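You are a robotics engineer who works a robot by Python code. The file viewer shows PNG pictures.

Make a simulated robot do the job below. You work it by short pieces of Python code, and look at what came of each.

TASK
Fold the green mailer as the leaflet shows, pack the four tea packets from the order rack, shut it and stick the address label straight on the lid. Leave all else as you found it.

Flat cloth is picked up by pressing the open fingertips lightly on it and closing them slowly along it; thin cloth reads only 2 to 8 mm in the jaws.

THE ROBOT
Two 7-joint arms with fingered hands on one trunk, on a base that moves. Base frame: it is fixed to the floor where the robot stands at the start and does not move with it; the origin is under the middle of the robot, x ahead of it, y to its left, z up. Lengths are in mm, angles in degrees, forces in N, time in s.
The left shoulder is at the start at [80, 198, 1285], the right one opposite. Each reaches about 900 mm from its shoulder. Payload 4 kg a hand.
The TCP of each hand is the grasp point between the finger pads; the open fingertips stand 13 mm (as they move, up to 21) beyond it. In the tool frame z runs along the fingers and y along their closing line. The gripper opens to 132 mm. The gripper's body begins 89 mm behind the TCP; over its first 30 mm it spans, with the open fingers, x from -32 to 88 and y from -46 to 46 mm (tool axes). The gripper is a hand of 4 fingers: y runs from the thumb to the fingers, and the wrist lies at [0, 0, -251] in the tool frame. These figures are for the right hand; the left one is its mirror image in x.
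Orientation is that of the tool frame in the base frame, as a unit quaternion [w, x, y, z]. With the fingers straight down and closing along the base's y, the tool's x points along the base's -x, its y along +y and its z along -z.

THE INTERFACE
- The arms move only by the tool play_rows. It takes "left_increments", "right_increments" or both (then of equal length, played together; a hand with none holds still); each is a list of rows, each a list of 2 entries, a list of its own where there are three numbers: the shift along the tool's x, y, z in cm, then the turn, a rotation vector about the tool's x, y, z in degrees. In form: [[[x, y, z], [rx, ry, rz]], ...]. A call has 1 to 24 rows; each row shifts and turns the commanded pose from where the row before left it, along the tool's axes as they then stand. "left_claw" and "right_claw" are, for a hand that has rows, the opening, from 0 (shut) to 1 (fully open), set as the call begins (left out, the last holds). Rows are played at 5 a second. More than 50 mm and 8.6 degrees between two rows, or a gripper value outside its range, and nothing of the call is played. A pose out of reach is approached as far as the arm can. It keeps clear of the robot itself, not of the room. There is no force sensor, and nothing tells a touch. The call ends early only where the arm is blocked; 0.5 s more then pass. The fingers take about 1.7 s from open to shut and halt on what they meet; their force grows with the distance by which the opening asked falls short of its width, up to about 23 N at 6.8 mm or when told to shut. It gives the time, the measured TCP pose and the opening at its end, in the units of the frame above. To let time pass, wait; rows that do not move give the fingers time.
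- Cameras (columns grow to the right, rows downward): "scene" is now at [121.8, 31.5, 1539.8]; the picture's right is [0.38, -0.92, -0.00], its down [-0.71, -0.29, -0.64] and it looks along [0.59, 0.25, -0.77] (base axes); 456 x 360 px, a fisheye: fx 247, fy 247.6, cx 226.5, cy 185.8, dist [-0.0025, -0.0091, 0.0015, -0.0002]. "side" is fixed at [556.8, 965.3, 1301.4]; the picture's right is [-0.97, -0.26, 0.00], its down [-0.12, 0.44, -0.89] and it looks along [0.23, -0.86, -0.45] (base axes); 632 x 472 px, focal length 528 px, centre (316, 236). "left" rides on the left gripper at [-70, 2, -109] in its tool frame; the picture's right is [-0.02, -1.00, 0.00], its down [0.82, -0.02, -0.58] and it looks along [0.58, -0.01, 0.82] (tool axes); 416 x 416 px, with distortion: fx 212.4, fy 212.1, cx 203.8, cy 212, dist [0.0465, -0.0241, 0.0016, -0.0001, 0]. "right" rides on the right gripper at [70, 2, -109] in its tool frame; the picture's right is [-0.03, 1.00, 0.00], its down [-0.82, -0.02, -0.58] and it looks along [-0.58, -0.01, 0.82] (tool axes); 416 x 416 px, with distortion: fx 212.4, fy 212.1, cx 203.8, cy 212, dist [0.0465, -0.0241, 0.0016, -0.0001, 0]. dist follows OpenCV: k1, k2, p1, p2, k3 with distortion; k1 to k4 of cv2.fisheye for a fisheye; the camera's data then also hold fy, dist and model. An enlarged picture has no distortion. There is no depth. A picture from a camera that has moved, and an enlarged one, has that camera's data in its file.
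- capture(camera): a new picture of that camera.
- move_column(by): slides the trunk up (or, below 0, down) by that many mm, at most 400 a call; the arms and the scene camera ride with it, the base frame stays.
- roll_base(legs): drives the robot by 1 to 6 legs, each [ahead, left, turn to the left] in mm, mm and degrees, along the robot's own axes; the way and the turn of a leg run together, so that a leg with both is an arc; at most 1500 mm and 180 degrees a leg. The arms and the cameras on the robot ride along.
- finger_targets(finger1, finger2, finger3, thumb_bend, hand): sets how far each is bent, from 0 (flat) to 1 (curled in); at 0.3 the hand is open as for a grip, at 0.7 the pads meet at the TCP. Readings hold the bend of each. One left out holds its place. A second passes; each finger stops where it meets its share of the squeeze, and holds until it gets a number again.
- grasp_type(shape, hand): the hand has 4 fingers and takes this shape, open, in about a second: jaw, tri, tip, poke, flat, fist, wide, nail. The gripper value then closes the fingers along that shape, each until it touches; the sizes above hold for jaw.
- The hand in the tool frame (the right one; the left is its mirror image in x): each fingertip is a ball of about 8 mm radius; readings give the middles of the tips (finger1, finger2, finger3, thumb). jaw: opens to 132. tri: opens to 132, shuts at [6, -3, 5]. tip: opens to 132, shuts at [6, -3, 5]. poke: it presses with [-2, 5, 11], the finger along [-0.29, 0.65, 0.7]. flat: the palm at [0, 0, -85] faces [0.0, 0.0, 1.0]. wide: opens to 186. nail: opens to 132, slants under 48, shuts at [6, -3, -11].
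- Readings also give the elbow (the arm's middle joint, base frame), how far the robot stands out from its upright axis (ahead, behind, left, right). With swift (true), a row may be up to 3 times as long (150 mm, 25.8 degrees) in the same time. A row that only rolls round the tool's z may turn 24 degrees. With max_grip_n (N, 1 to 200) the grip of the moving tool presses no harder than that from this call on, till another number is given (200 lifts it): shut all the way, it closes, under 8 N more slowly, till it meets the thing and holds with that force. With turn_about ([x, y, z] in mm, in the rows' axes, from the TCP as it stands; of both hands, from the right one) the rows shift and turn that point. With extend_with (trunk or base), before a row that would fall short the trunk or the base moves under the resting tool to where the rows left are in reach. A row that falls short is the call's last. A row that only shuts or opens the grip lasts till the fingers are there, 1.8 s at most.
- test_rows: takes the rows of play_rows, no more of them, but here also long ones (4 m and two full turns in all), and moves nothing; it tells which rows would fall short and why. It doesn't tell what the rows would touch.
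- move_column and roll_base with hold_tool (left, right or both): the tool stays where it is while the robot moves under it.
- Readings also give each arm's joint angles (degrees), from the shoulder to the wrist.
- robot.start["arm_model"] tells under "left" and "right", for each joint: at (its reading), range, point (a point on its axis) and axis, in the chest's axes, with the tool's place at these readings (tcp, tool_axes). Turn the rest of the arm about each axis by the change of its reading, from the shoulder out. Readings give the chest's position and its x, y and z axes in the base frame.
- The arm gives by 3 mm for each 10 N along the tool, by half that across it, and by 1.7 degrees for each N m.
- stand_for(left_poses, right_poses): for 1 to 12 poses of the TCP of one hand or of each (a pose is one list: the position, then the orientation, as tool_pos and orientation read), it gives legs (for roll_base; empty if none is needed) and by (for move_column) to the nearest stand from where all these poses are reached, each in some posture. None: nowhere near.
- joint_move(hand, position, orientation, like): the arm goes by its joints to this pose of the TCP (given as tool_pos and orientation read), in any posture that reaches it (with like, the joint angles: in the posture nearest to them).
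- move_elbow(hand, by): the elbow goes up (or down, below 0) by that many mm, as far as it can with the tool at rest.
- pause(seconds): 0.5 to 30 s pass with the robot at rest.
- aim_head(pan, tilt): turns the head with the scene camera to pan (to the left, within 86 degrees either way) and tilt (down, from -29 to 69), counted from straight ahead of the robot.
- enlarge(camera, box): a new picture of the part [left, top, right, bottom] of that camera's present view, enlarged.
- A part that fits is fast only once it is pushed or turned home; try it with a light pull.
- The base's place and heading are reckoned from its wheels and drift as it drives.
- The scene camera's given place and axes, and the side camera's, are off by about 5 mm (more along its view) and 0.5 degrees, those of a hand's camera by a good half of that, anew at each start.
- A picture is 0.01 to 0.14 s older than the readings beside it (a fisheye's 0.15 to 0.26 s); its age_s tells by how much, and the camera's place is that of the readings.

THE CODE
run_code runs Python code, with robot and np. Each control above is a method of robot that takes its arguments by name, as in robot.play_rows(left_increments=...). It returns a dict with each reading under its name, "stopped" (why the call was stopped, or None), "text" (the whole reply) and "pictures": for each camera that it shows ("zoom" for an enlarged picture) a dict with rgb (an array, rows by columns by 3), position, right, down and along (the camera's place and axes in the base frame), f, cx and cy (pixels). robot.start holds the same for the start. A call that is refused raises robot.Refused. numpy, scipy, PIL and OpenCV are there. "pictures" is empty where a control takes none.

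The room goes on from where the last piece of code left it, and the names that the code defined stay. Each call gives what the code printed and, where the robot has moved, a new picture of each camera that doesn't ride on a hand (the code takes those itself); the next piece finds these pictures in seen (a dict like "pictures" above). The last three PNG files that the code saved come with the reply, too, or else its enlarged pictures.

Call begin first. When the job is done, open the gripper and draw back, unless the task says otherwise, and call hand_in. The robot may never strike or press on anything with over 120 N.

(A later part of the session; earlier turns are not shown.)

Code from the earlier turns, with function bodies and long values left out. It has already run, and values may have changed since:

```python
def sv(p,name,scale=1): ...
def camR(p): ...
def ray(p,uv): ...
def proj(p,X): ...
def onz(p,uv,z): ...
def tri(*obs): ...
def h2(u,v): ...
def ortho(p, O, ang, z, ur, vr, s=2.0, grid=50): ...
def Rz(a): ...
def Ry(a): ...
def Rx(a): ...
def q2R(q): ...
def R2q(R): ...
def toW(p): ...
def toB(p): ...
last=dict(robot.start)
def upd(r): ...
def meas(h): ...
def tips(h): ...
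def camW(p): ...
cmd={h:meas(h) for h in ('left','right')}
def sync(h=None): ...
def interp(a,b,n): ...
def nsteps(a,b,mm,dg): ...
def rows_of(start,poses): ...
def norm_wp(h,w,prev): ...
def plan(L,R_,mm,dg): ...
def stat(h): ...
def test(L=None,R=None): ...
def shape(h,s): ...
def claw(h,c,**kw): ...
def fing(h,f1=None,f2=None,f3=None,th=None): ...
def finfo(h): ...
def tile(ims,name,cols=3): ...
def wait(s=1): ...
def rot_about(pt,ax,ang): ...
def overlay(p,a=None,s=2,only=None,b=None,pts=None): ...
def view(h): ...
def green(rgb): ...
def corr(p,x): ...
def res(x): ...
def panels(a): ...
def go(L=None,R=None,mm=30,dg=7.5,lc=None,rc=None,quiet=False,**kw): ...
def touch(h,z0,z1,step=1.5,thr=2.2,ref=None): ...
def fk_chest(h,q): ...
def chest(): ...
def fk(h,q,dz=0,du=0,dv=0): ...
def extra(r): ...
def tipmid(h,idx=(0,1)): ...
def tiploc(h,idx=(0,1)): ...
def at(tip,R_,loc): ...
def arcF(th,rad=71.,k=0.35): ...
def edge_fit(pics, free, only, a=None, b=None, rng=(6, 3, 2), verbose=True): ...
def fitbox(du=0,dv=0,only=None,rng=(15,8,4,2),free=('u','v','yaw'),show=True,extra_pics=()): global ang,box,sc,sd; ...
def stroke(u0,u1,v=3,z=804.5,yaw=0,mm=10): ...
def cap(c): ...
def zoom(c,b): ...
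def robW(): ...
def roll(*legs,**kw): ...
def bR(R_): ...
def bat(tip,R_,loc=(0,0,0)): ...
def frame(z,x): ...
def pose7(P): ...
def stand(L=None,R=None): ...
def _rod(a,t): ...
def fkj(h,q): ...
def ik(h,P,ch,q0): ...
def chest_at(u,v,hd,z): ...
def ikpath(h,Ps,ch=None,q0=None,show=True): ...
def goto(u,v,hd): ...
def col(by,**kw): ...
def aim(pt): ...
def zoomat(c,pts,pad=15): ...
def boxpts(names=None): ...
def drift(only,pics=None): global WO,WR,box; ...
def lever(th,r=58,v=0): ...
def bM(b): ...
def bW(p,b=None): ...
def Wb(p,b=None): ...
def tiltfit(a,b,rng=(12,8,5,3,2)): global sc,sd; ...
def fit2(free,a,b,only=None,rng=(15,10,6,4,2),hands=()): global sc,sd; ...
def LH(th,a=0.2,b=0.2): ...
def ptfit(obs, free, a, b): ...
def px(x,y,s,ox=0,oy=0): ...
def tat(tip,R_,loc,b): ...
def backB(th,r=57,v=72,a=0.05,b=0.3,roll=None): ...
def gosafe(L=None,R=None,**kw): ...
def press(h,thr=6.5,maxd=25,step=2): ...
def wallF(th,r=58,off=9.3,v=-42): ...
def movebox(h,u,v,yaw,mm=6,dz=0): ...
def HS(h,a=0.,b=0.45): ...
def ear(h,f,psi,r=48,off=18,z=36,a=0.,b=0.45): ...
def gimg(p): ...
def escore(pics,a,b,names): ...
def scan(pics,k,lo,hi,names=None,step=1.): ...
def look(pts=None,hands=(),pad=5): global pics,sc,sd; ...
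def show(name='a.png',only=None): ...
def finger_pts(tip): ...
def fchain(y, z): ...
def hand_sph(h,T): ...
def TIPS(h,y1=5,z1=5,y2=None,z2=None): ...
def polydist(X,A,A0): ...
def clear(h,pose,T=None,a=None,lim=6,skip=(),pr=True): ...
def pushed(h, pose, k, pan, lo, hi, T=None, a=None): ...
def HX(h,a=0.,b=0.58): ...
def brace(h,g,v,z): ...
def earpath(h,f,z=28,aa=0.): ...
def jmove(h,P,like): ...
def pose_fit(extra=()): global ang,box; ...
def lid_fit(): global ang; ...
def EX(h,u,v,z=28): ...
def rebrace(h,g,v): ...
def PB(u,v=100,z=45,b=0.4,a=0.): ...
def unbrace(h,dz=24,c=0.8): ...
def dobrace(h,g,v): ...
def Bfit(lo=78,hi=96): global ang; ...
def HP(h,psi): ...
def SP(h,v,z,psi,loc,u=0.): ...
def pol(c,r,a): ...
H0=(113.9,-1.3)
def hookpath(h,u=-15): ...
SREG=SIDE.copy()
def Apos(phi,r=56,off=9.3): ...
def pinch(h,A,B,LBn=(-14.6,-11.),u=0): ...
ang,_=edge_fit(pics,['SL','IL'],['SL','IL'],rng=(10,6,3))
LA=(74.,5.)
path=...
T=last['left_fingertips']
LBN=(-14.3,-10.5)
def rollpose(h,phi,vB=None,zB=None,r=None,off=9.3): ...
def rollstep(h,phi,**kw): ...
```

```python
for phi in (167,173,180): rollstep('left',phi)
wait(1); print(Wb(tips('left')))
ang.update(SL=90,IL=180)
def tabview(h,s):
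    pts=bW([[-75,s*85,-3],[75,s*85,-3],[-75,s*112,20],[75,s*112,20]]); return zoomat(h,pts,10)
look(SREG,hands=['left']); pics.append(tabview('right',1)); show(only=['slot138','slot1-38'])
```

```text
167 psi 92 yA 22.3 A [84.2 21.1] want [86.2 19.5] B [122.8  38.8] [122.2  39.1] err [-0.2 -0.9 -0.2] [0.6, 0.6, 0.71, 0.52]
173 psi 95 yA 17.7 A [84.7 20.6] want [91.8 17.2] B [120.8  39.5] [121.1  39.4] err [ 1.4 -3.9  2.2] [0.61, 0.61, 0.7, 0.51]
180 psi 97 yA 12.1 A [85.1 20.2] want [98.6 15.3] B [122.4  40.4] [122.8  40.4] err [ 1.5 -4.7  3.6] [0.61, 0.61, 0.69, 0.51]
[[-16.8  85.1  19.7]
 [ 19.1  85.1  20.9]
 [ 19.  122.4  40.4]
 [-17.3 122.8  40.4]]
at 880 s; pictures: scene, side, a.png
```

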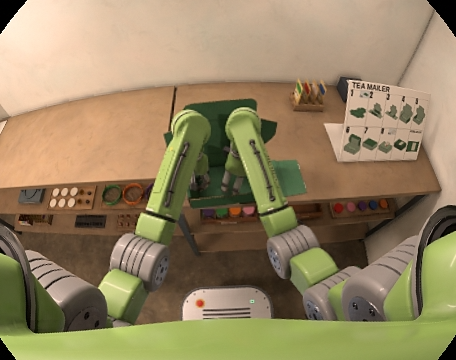

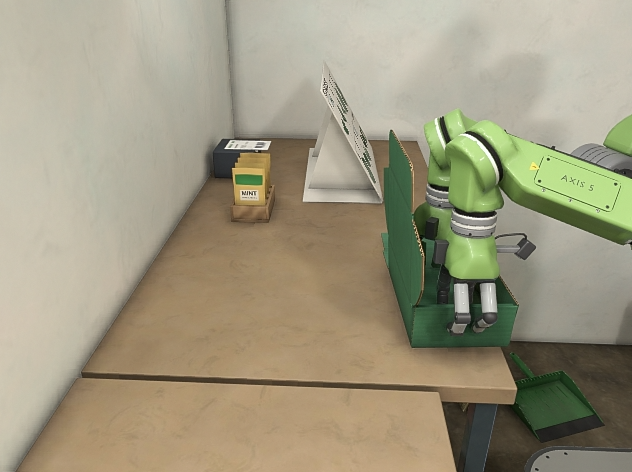

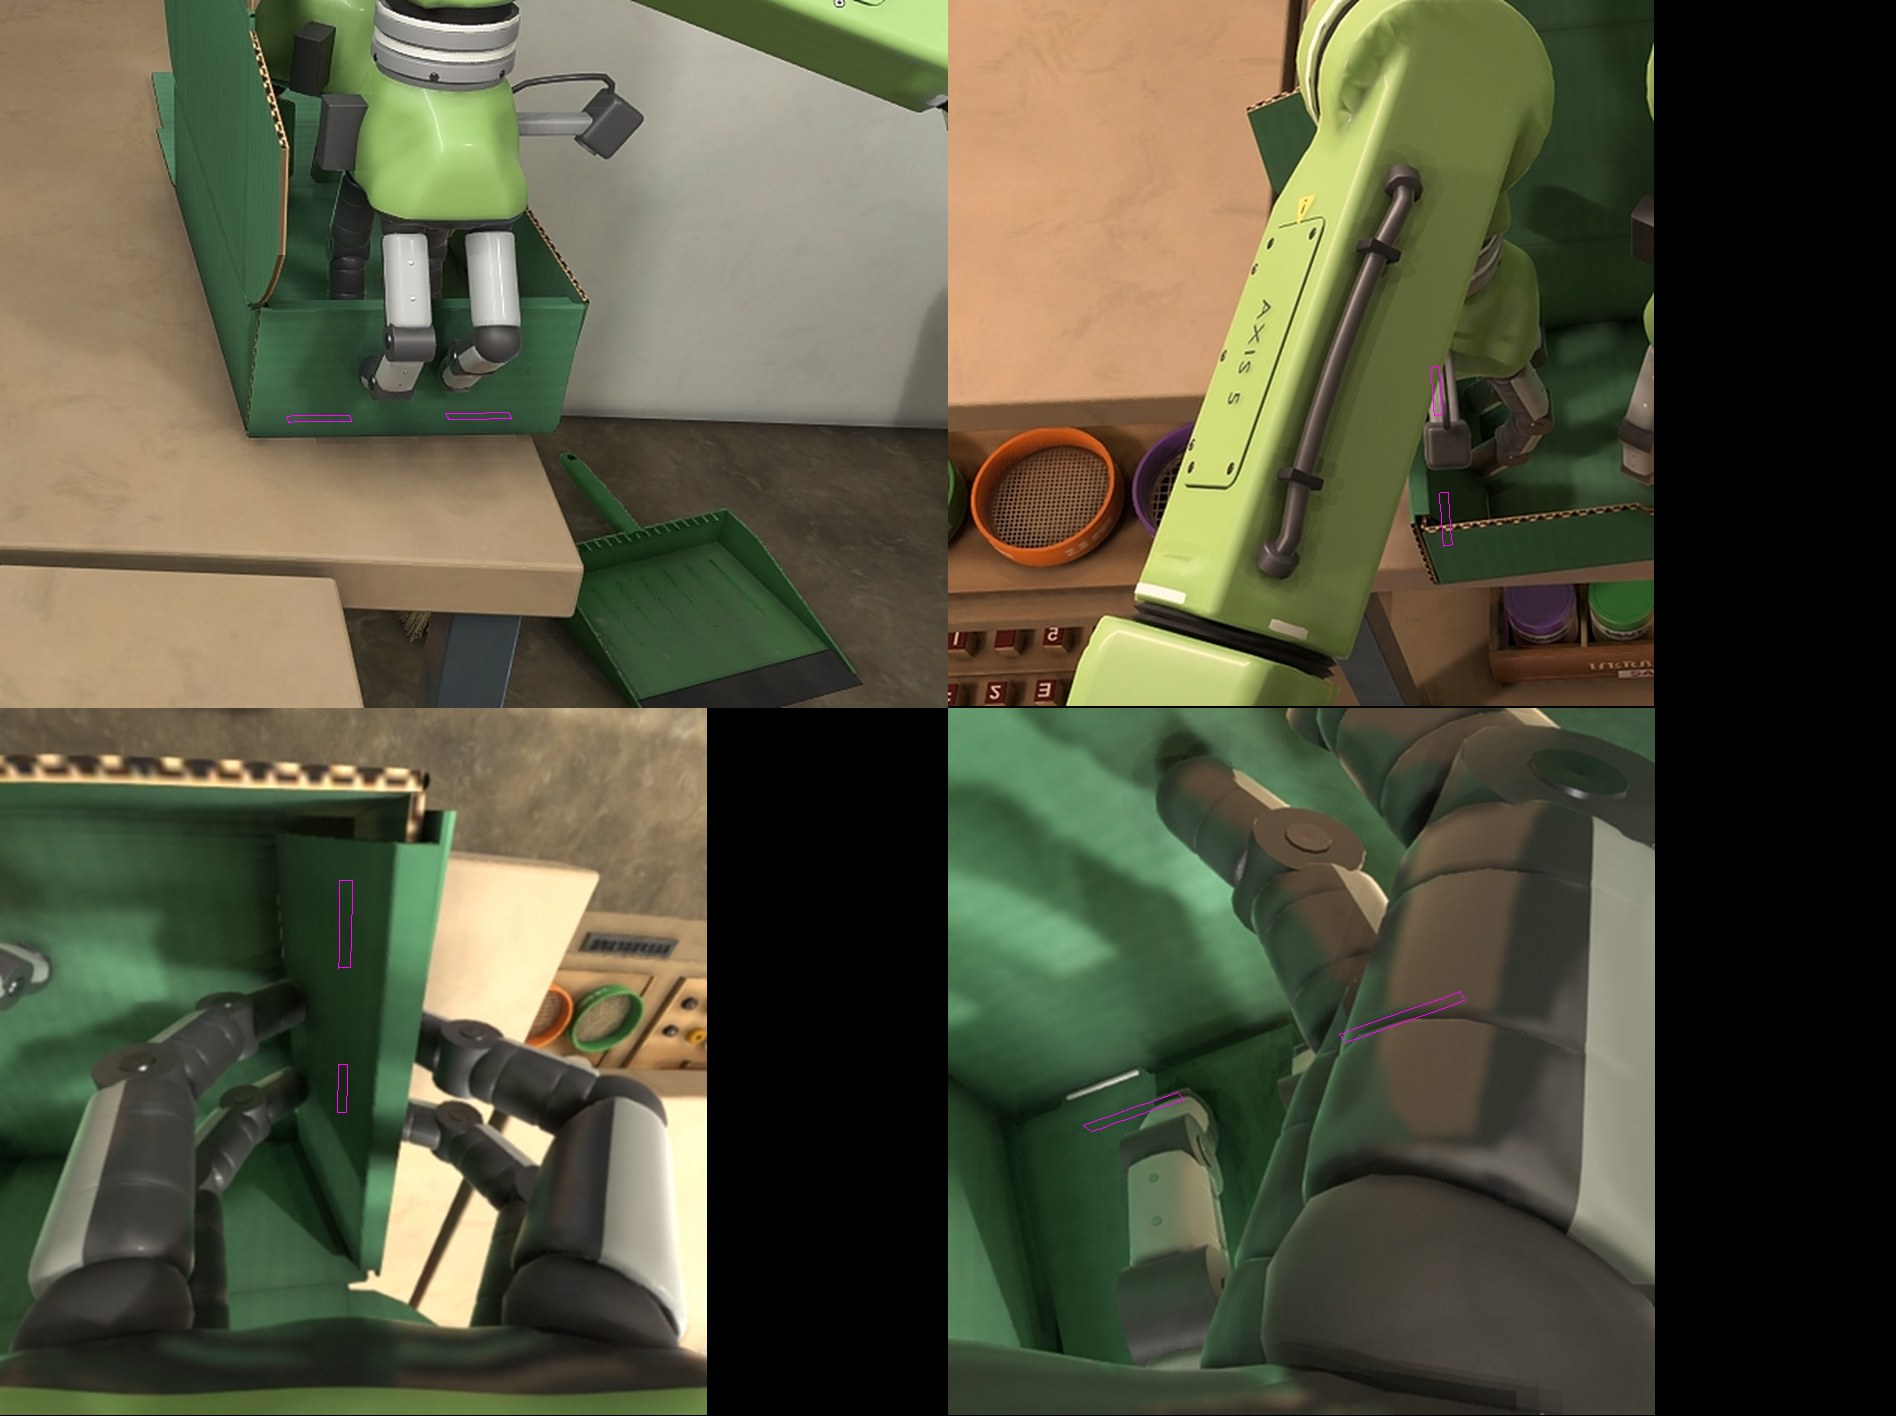

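```python
z1=zoomat('right',bW([[18,84,-3],[60,84,-3],[18,96,14],[60,96,14]]),6)
z2=zoomat('left',bW([[-72,80,-3],[-15,80,-3],[-72,118,0],[-15,118,0]]),6)
z3=zoomat('left',bW([[-80,100,72],[-60,100,72],[-80,122,72],[-60,122,72]]),12)
z4=zoomat('scene',bW([[-75,80,0],[-20,80,0],[-75,122,72],[-20,122,72]]),3)
ang.update(SL=90,IL=164)
tile([overlay(z,s=900/z['rgb'].shape[1],only=[]) for z in (z1,z2,z3,z4)],'a.png',2)
tile([overlay(z,s=900/z['rgb'].shape[1],only=['IL','SL','slot138','slot1-38','eFL','F']) for z in (z1,z2,z3,z4)],'b.png',2)
stat('left'); stat('right'); finfo('left')
```

```text
left p [-140.5   94.1  831.9] err [ 1.5 -4.7  3.6] rot [-0.9 -0.7 -0.2] open 27.1 t 879.7
right p [-126.   -53.3  816.5] err [ 3.4 -0.6  8. ] rot [ 0.7 -0.1 -0.3] open 83.8 t 879.7
left fingers 27.1 [0.61, 0.61, 0.69, 0.51] [[-18.0, 21.0, 7.3], [18.0, 20.8, 6.5], [18.0, -18.4, -8.8], [-18.3, -18.7, -9.2]]
at 880 s; pictures: a.png, b.png
```

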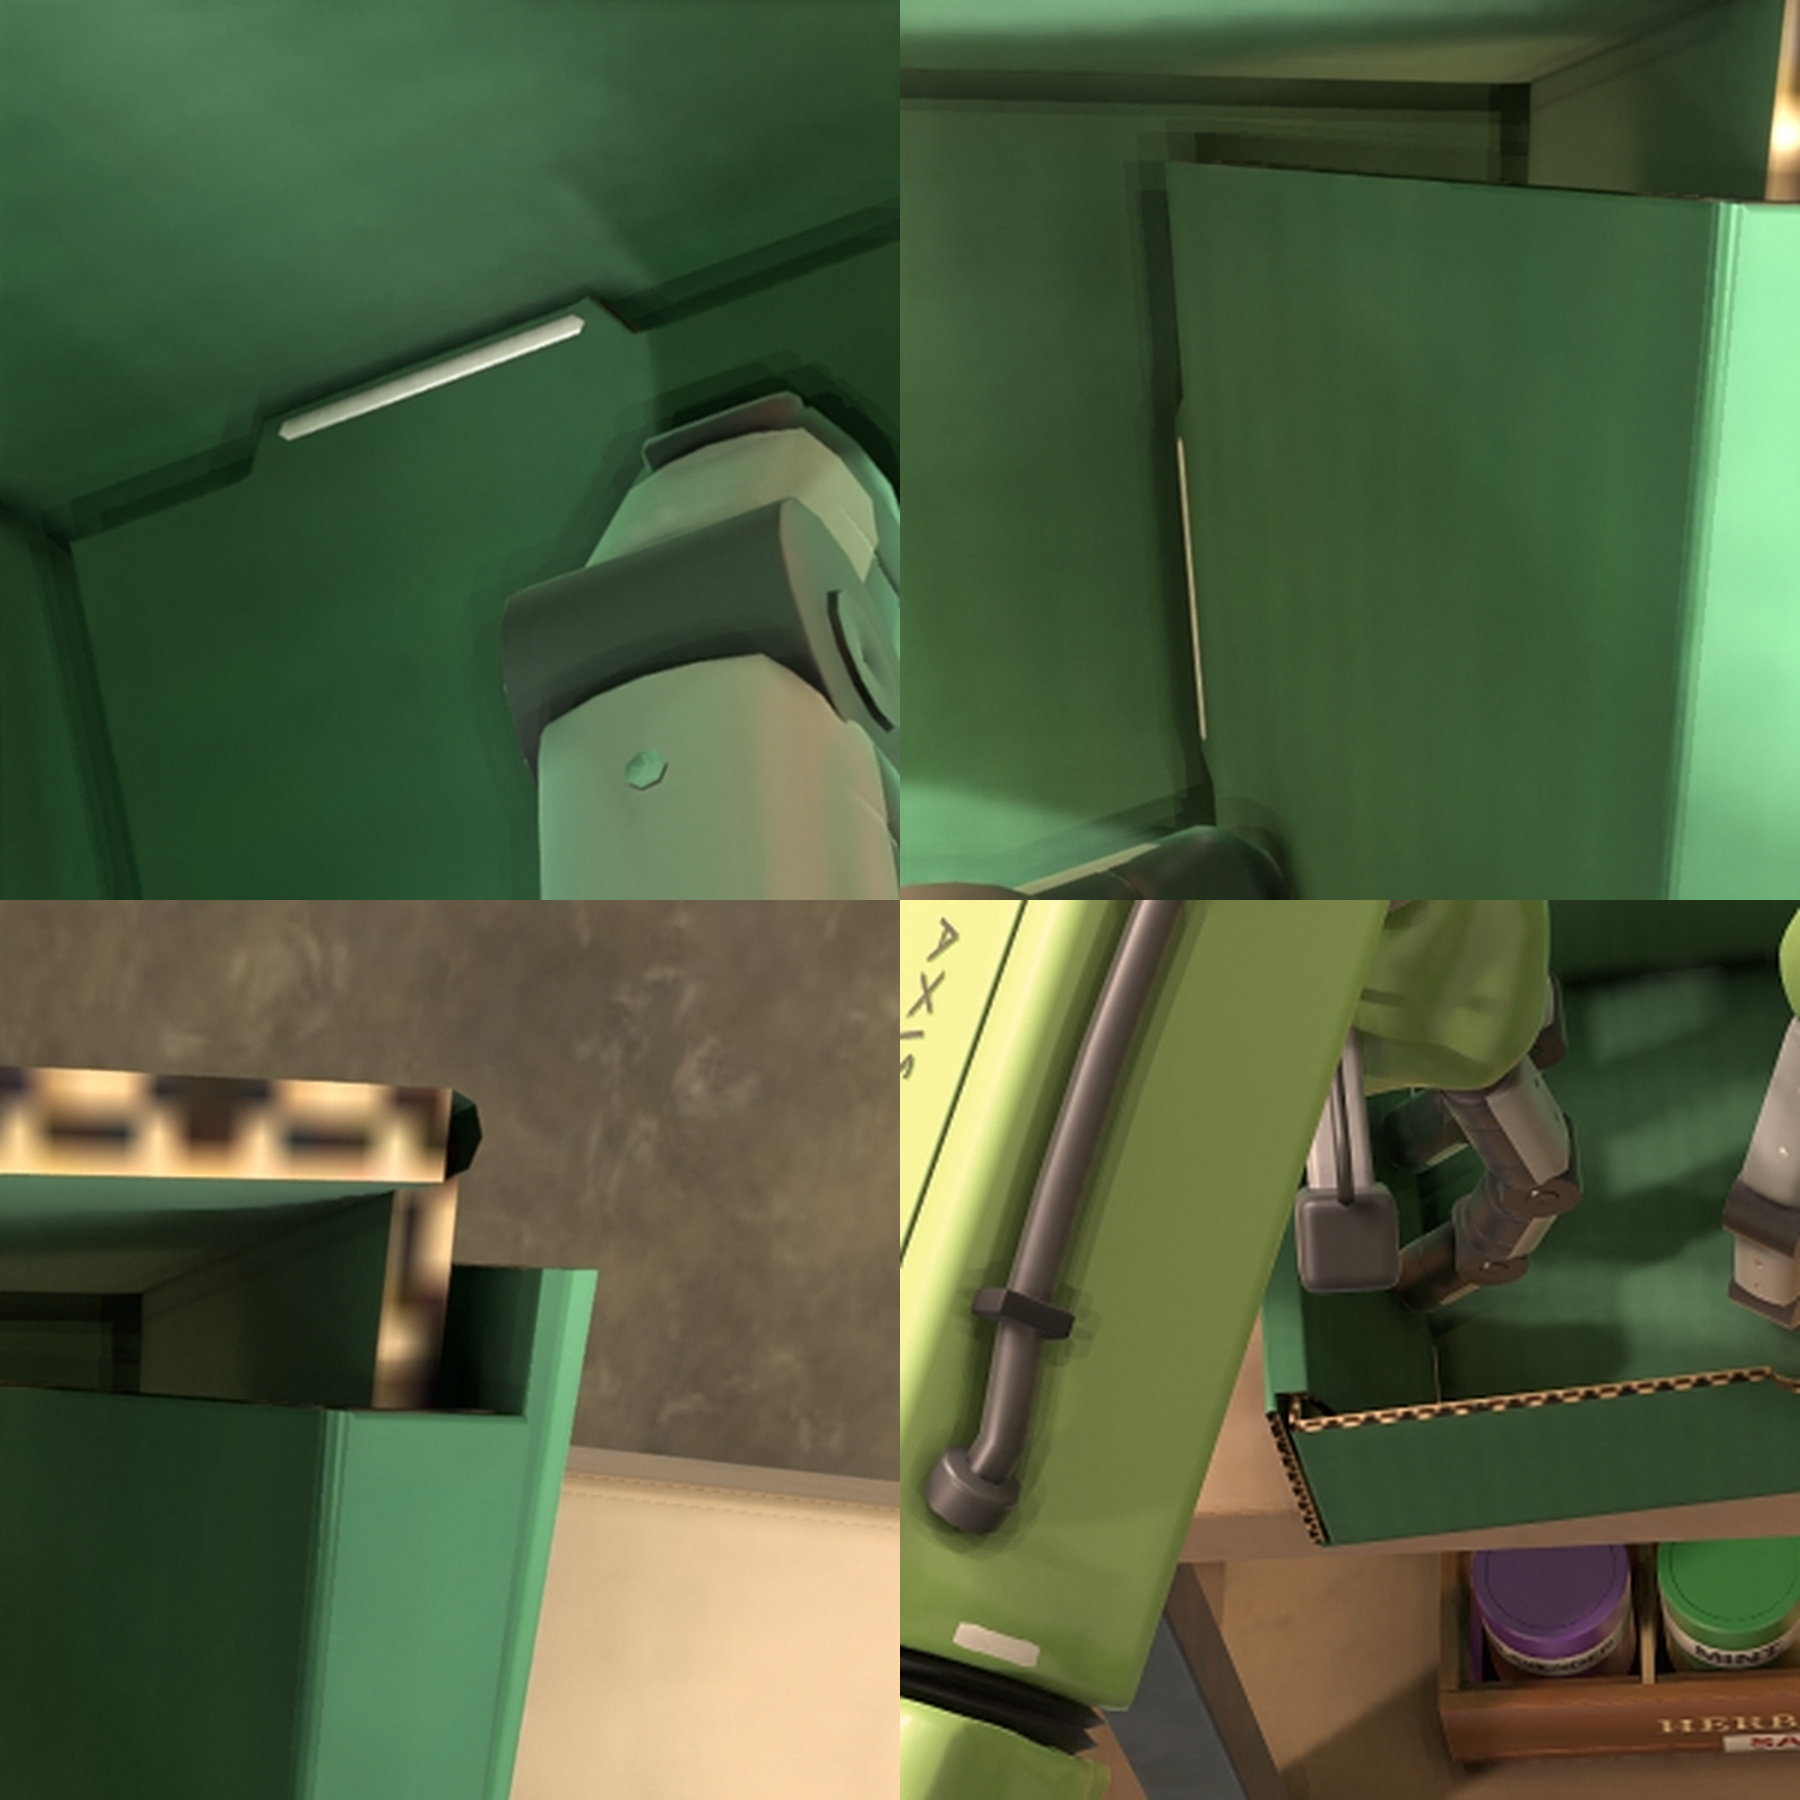

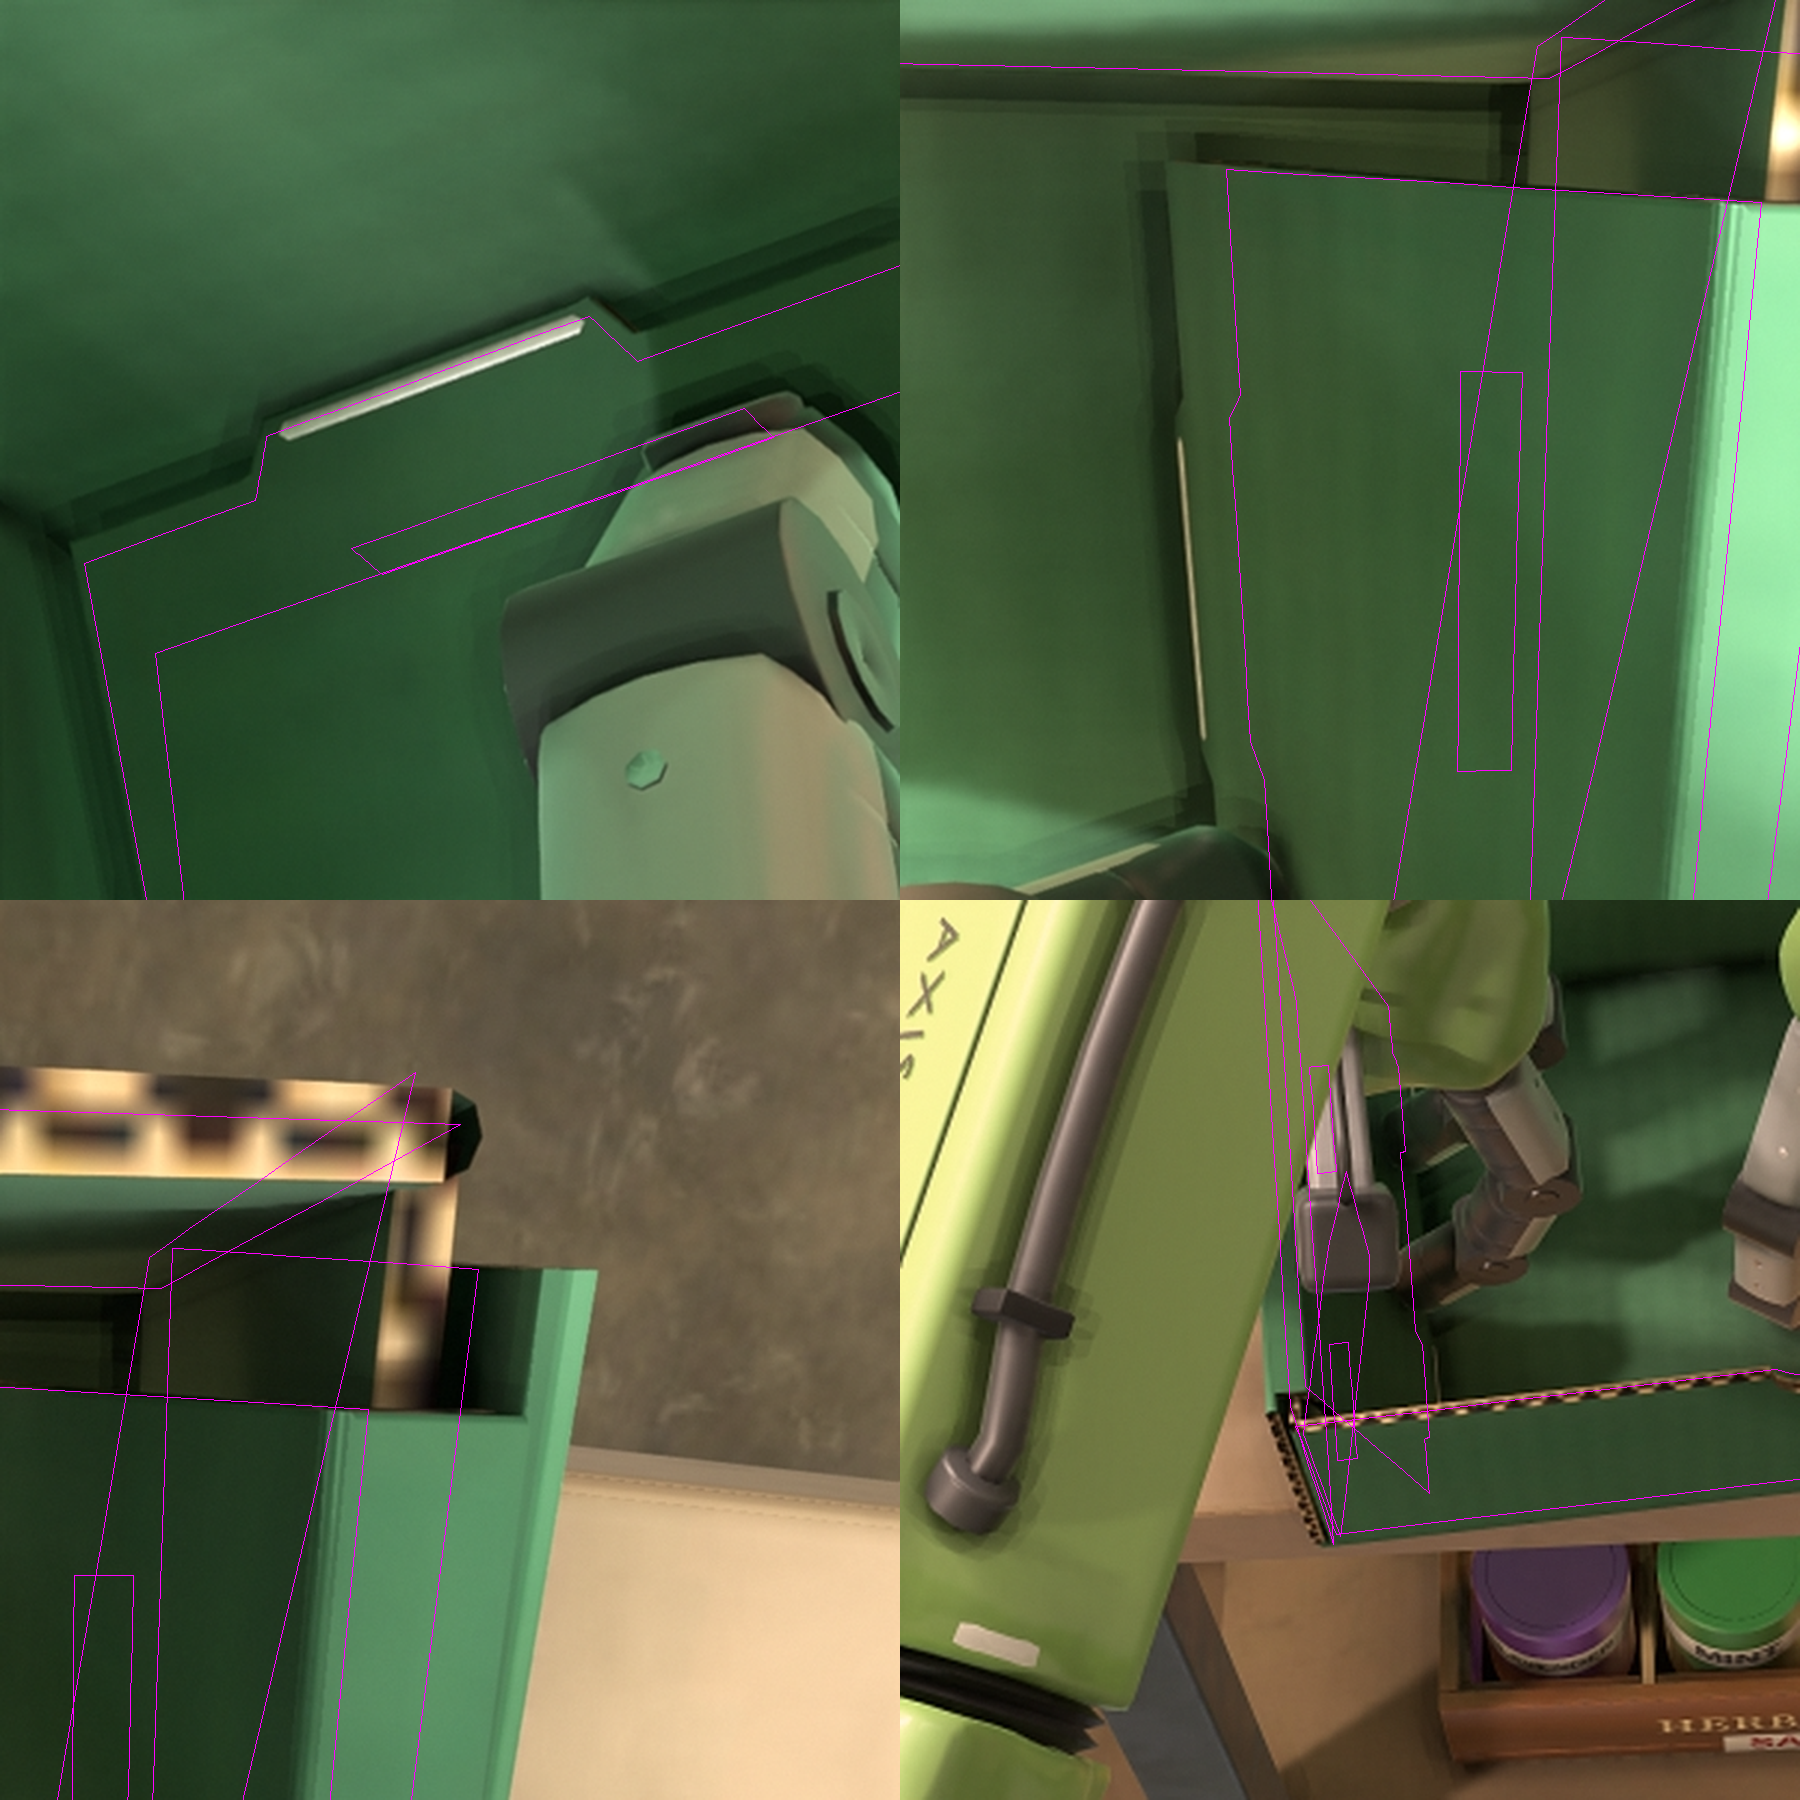

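```python
def rep(h='left',o='right'):
    t=Wb(tips(h)); print('A',t[0,1:],t[1,1:],'B',t[2,1:],t[3,1:],'err',meas(h)[0]-cmd[h][0],last[h+'_bend'],'other',meas(o)[0]-cmd[o][0])
def nudge(h,dv=0,dz=0,du=0,mm=2):
    s=1 if h=='left' else -1
    go(**{h[0].upper():[(cmd[h][0]+bR(np.eye(3))@np.array([du,s*dv,dz]),None)]},mm=mm,quiet=True)
nudge('right',dz=-3); rep()
fing('left',0.57,0.57); rep()
nudge('left',dz=-5); rep()
fing('left',0.72,0.72); wait(1); rep()
fing('left',None,None,0.76,0.76); wait(1.5); rep()
```

```text
A [85.1 19.7] [85.1 20.9] B [122.3  40.5] [122.7  40.5] err [ 1.4 -4.8  3.7] [0.61, 0.61, 0.69, 0.51] other [ 3.8 -0.8 11.4]
A [82.  13.7] [81.4 14. ] B [126.3  36.8] [126.6  37. ] err [-0.9 -0.8 -0.2] [0.57, 0.57, 0.69, 0.5] other [ 4.2 -1.  11.3]
A [81.4  8.8] [80.8  9.1] B [125.8  31.7] [126.1  31.9] err [-1.1 -1.4 -0.2] [0.57, 0.57, 0.69, 0.5] other [ 3.9 -0.8 11.3]
A [80.7 10.5] [80.3 12.2] B [124.1  34. ] [123.4  33.5] err [-0.6 -4.2  1.5] [0.58, 0.58, 0.69, 0.5] other [ 4.  -0.7 11.4]
A [82.8 10.7] [82.7 11.4] B [122.   26.4] [121.8  26.9] err [-1.5 -2.1  1.9] [0.58, 0.58, 0.69, 0.59] other [ 3.9 -0.7 11.5]
at 887 s; pictures: scene, side
```

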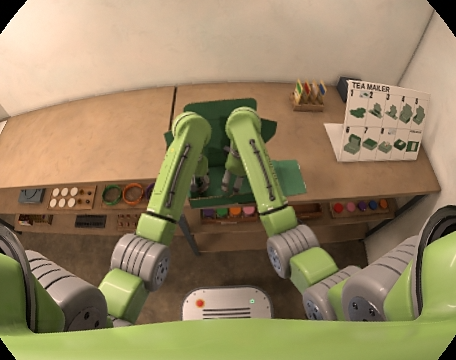

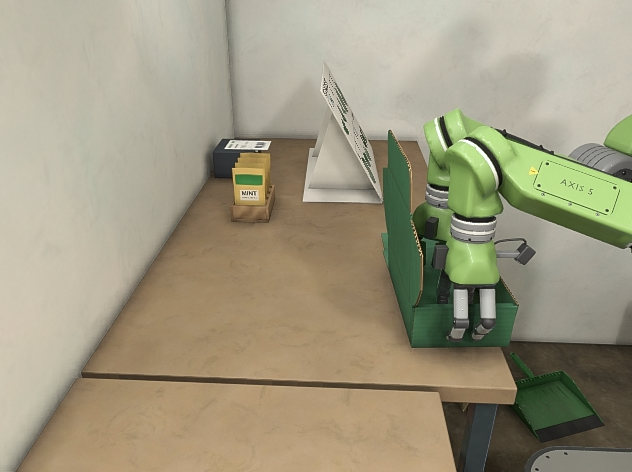

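```python
for i in range(4):
    nudge('left',dv=2,dz=0.5); wait(0.5); rep()
look(SREG,hands=['left']); pics.append(tabview('right',1)); show(only=['slot138','slot1-38','F','SL'])
```

```text
A [85.7 11.3] [85.5 11.3] B [122.6  24.3] [123.4  27.1] err [-1.4 -1.3  1.3] [0.58, 0.58, 0.7, 0.6] other [ 3.8 -0.6 11.3]
A [85.4 10.5] [84.6  9.9] B [122.3  23.6] [123.1  26.4] err [-0.9 -3.6  0.1] [0.58, 0.58, 0.7, 0.6] other [ 3.9 -0.7 11.3]
A [87.9 11.3] [87.2 10.6] B [123.1  22.1] [124.7  27.6] err [-0.5 -3.   0.3] [0.57, 0.57, 0.7, 0.6] other [ 3.9 -0.7 11.4]
A [88.3 10.8] [88.3 11.7] B [123.7  21.8] [126.6  28.2] err [-0.9 -3.1  0.4] [0.57, 0.57, 0.71, 0.6] other [ 4.1 -0.8 11.4]
at 892 s; pictures: scene, side, a.png
```

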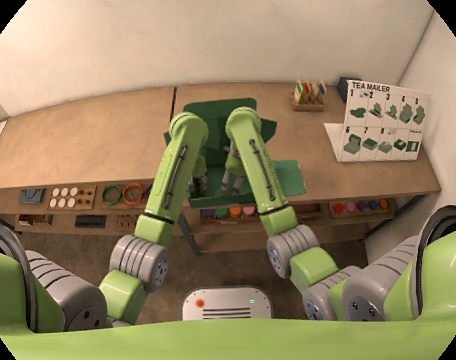

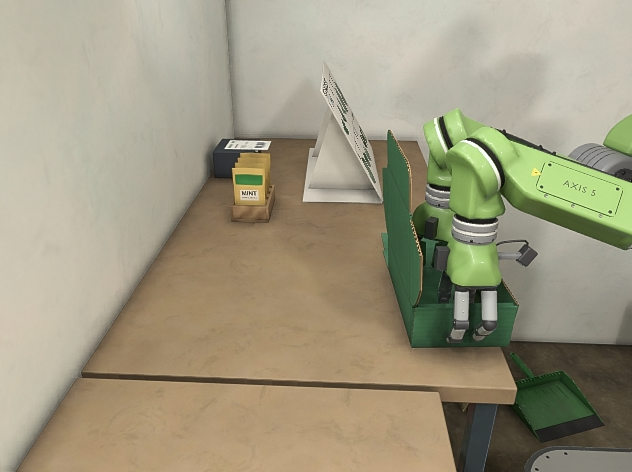

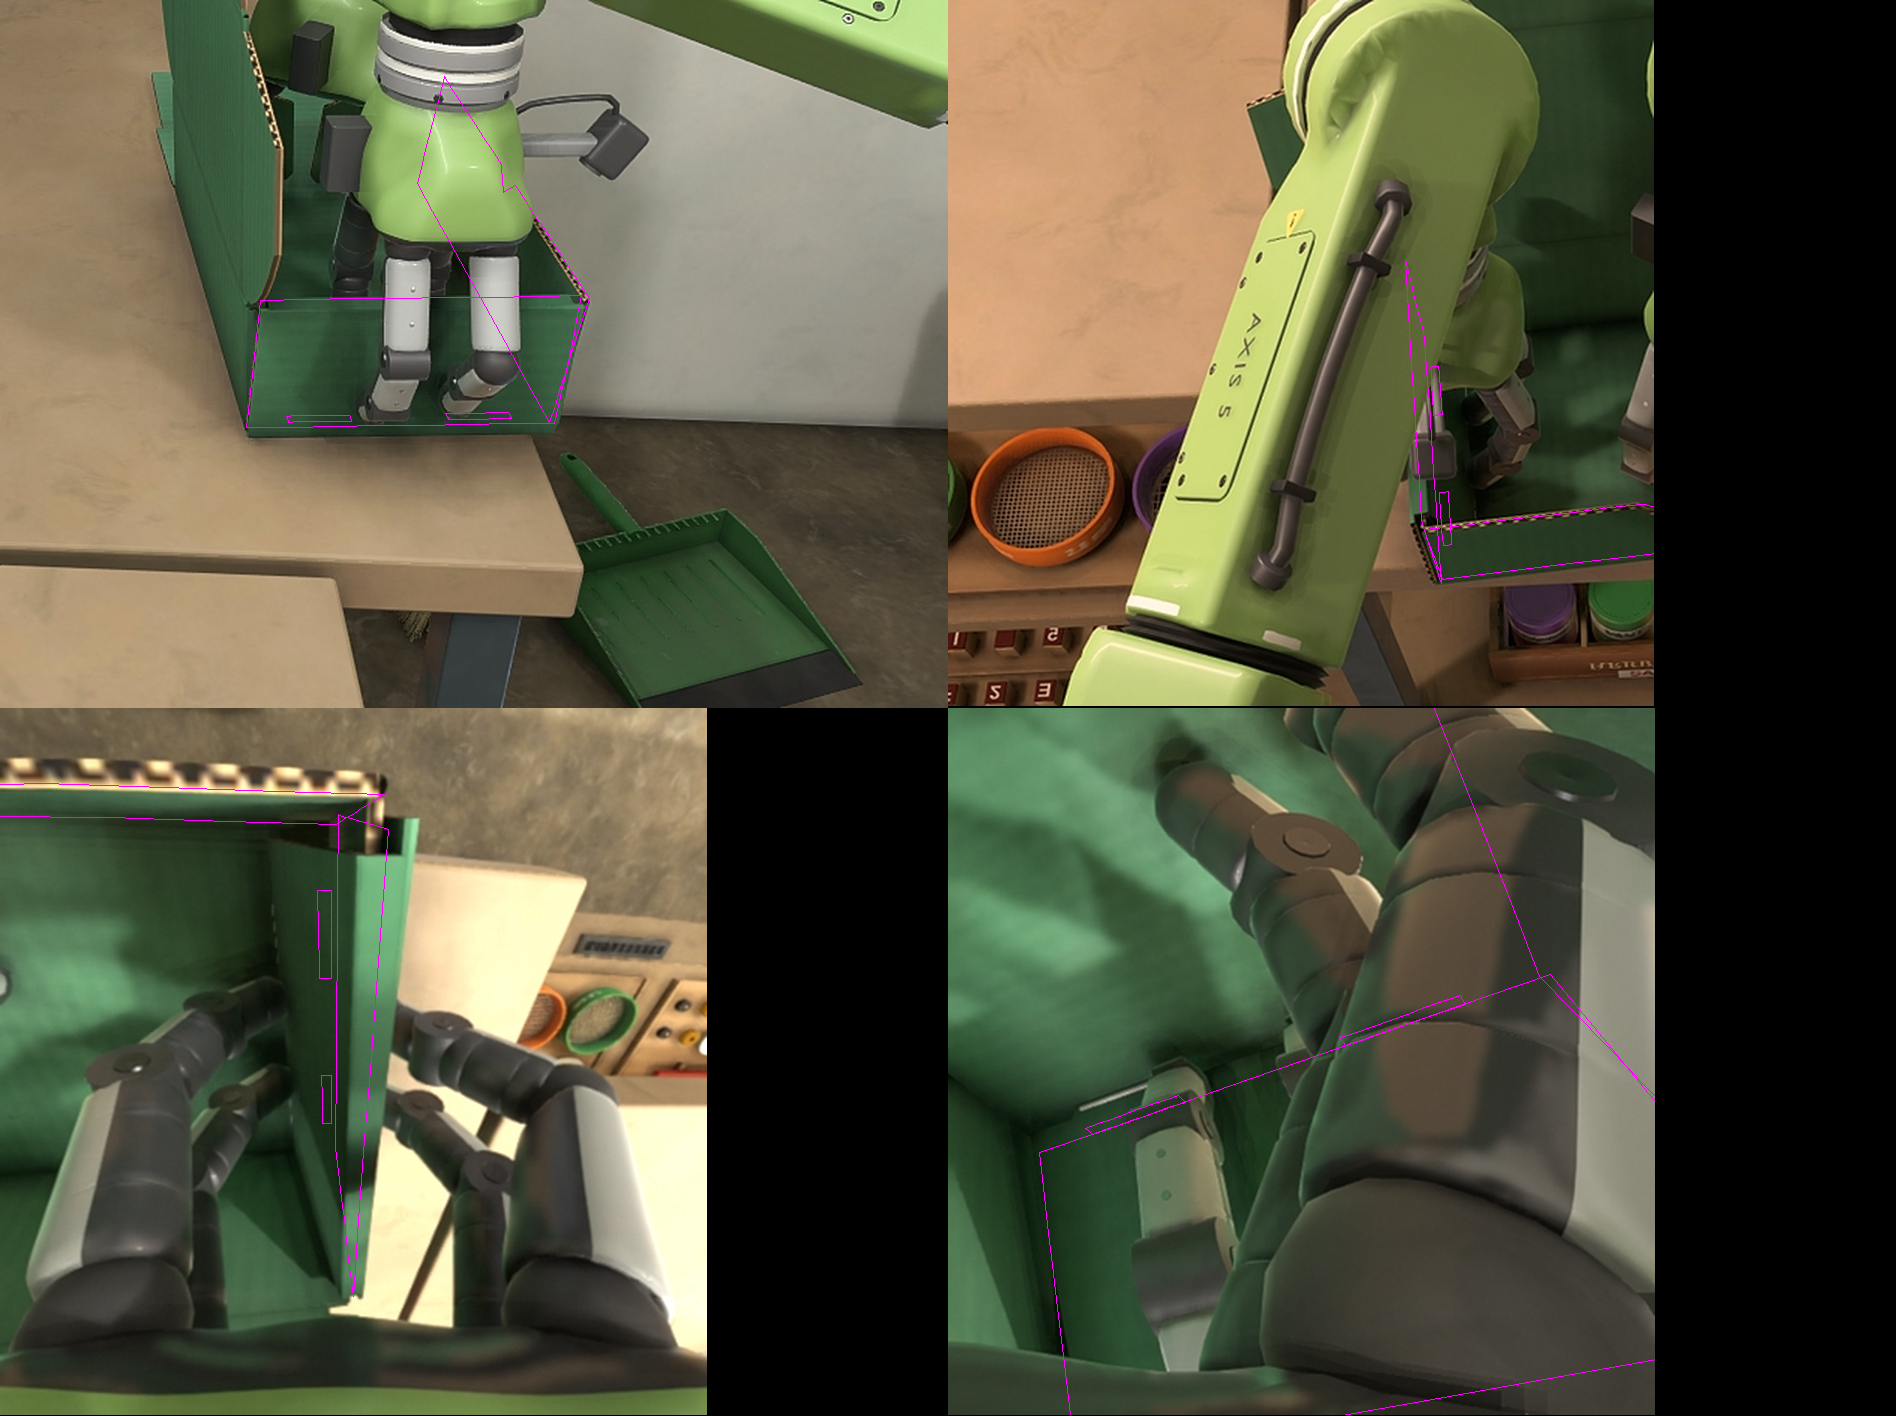

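```python
for i in range(6):
    nudge('left',dv=2,dz=0.3); wait(0.5); rep()
    if Wb(tips('left'))[:2,1].mean()>98.5: break
look(SREG,hands=['left']); pics.append(tabview('right',1)); show(only=['slot138','slot1-38','F'])
```

```text
A [89.2 11.1] [89.2 12. ] B [122.2  20.7] [127.5  28.5] err [-0.9 -4.3  0.4] [0.57, 0.57, 0.71, 0.6] other [ 3.9 -0.6 11.2]
A [90.2  9.3] [89.3  9.5] B [122.9  19.6] [129.9  27.2] err [-0.1 -3.8 -1.1] [0.56, 0.56, 0.72, 0.6] other [ 3.9 -0.6 11.3]
A [91.2 10.4] [90.3 10.5] B [121.4  18.7] [130.9  28.4] err [ 0.1 -4.8 -0.3] [0.56, 0.56, 0.72, 0.6] other [ 3.9 -0.6 11.3]
A [92.5  9.9] [91.6 10.1] B [121.6  17.7] [132.1  27.8] err [ 0.8 -5.5 -1.1] [0.56, 0.56, 0.72, 0.6] other [ 3.9 -0.6 11.3]
A [94.4  9.8] [93.5  9.9] B [122.2  17.5] [134.1  27.7] err [-0.3 -5.7 -1.6] [0.56, 0.56, 0.73, 0.6] other [ 3.9 -0.5 11.6]
A [99.  10.3] [98.1 10.4] B [122.6  17.3] [138.6  28.3] err [-1.6 -3.2 -1.3] [0.56, 0.56, 0.74, 0.6] other [ 3.7 -0.5 11.2]
at 900 s; pictures: scene, side, a.png
```

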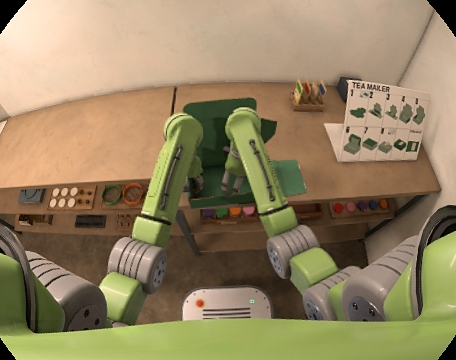

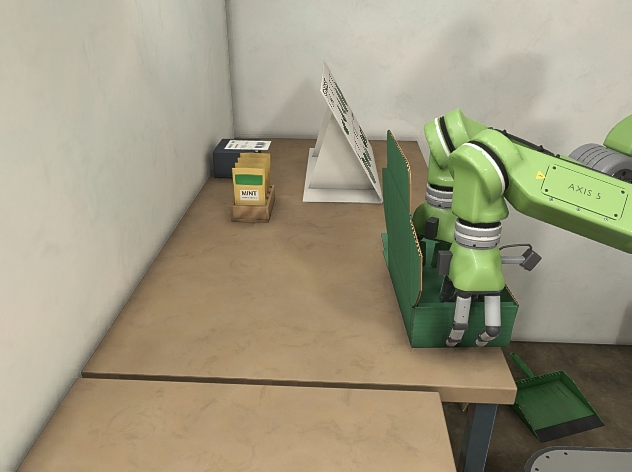

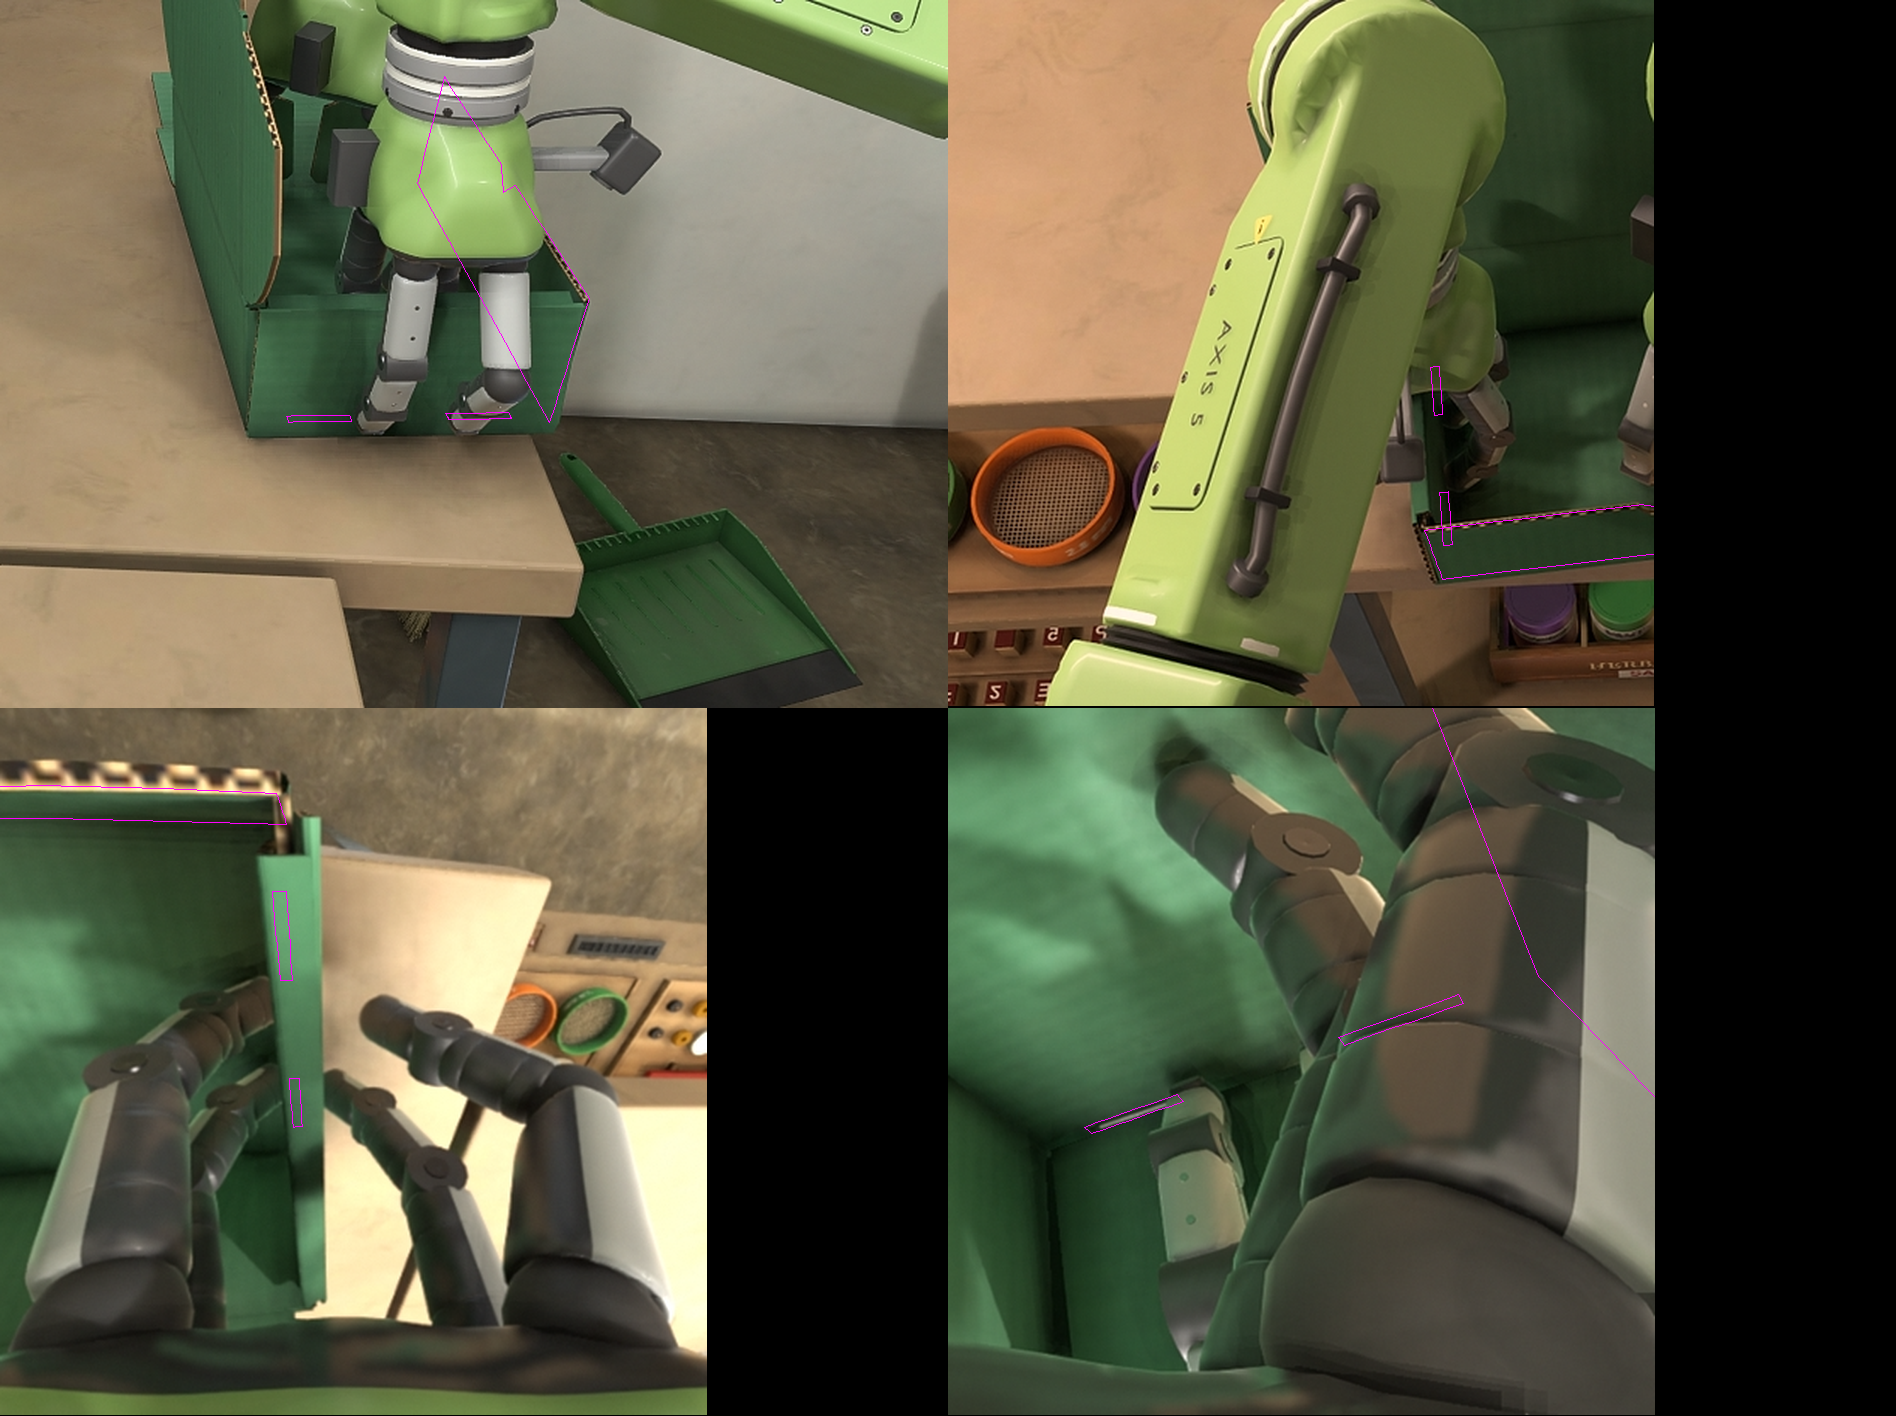

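```python
nudge('left',dv=2.5); wait(0.5); rep()
def tabzoom(h,s,u): return zoomat(h,bW([[u-22,s*98,-3],[u+22,s*98,-3],[u-22,s*112,12],[u+22,s*112,12]]),6)
z1=tabzoom('right',1,38)
nudge('left',dv=-6); wait(0.3); rep()
fing('left',0.5,0.5,0.55,0.55); wait(1); rep()
z2=tabzoom('right',1,38)
nudge('left',dz=95,mm=10); sync('left'); wait(1)
z3=tabzoom('right',1,38); z4=cap('left')
tile([overlay(z,s=900/z['rgb'].shape[1],only=['slot138','slot1-38']) for z in (z1,z2,z3,z4)],'a.png',2)
```

```text
A [100.2   9.9] [99.3  9.9] B [122.7  15.8] [139.8  27.8] err [ 0.3 -4.3 -1.8] [0.56, 0.56, 0.74, 0.6] other [ 3.8 -0.5 11.2]
Traceback (most recent call last):
  File "code128", line 4, in <module>
    nudge('left',dv=-6); wait(0.3); rep()
                         ~~~~^^^^^
  File "code11", line 2, in wait
    def wait(s=1): upd(robot.pause(seconds=s))
                       ~~~~~~~~~~~^^^^^^^^^^^
Refused: 0.3 is not a number from 0.5 to 30
at 902 s; pictures: scene, side, 1242_zoom.png
```

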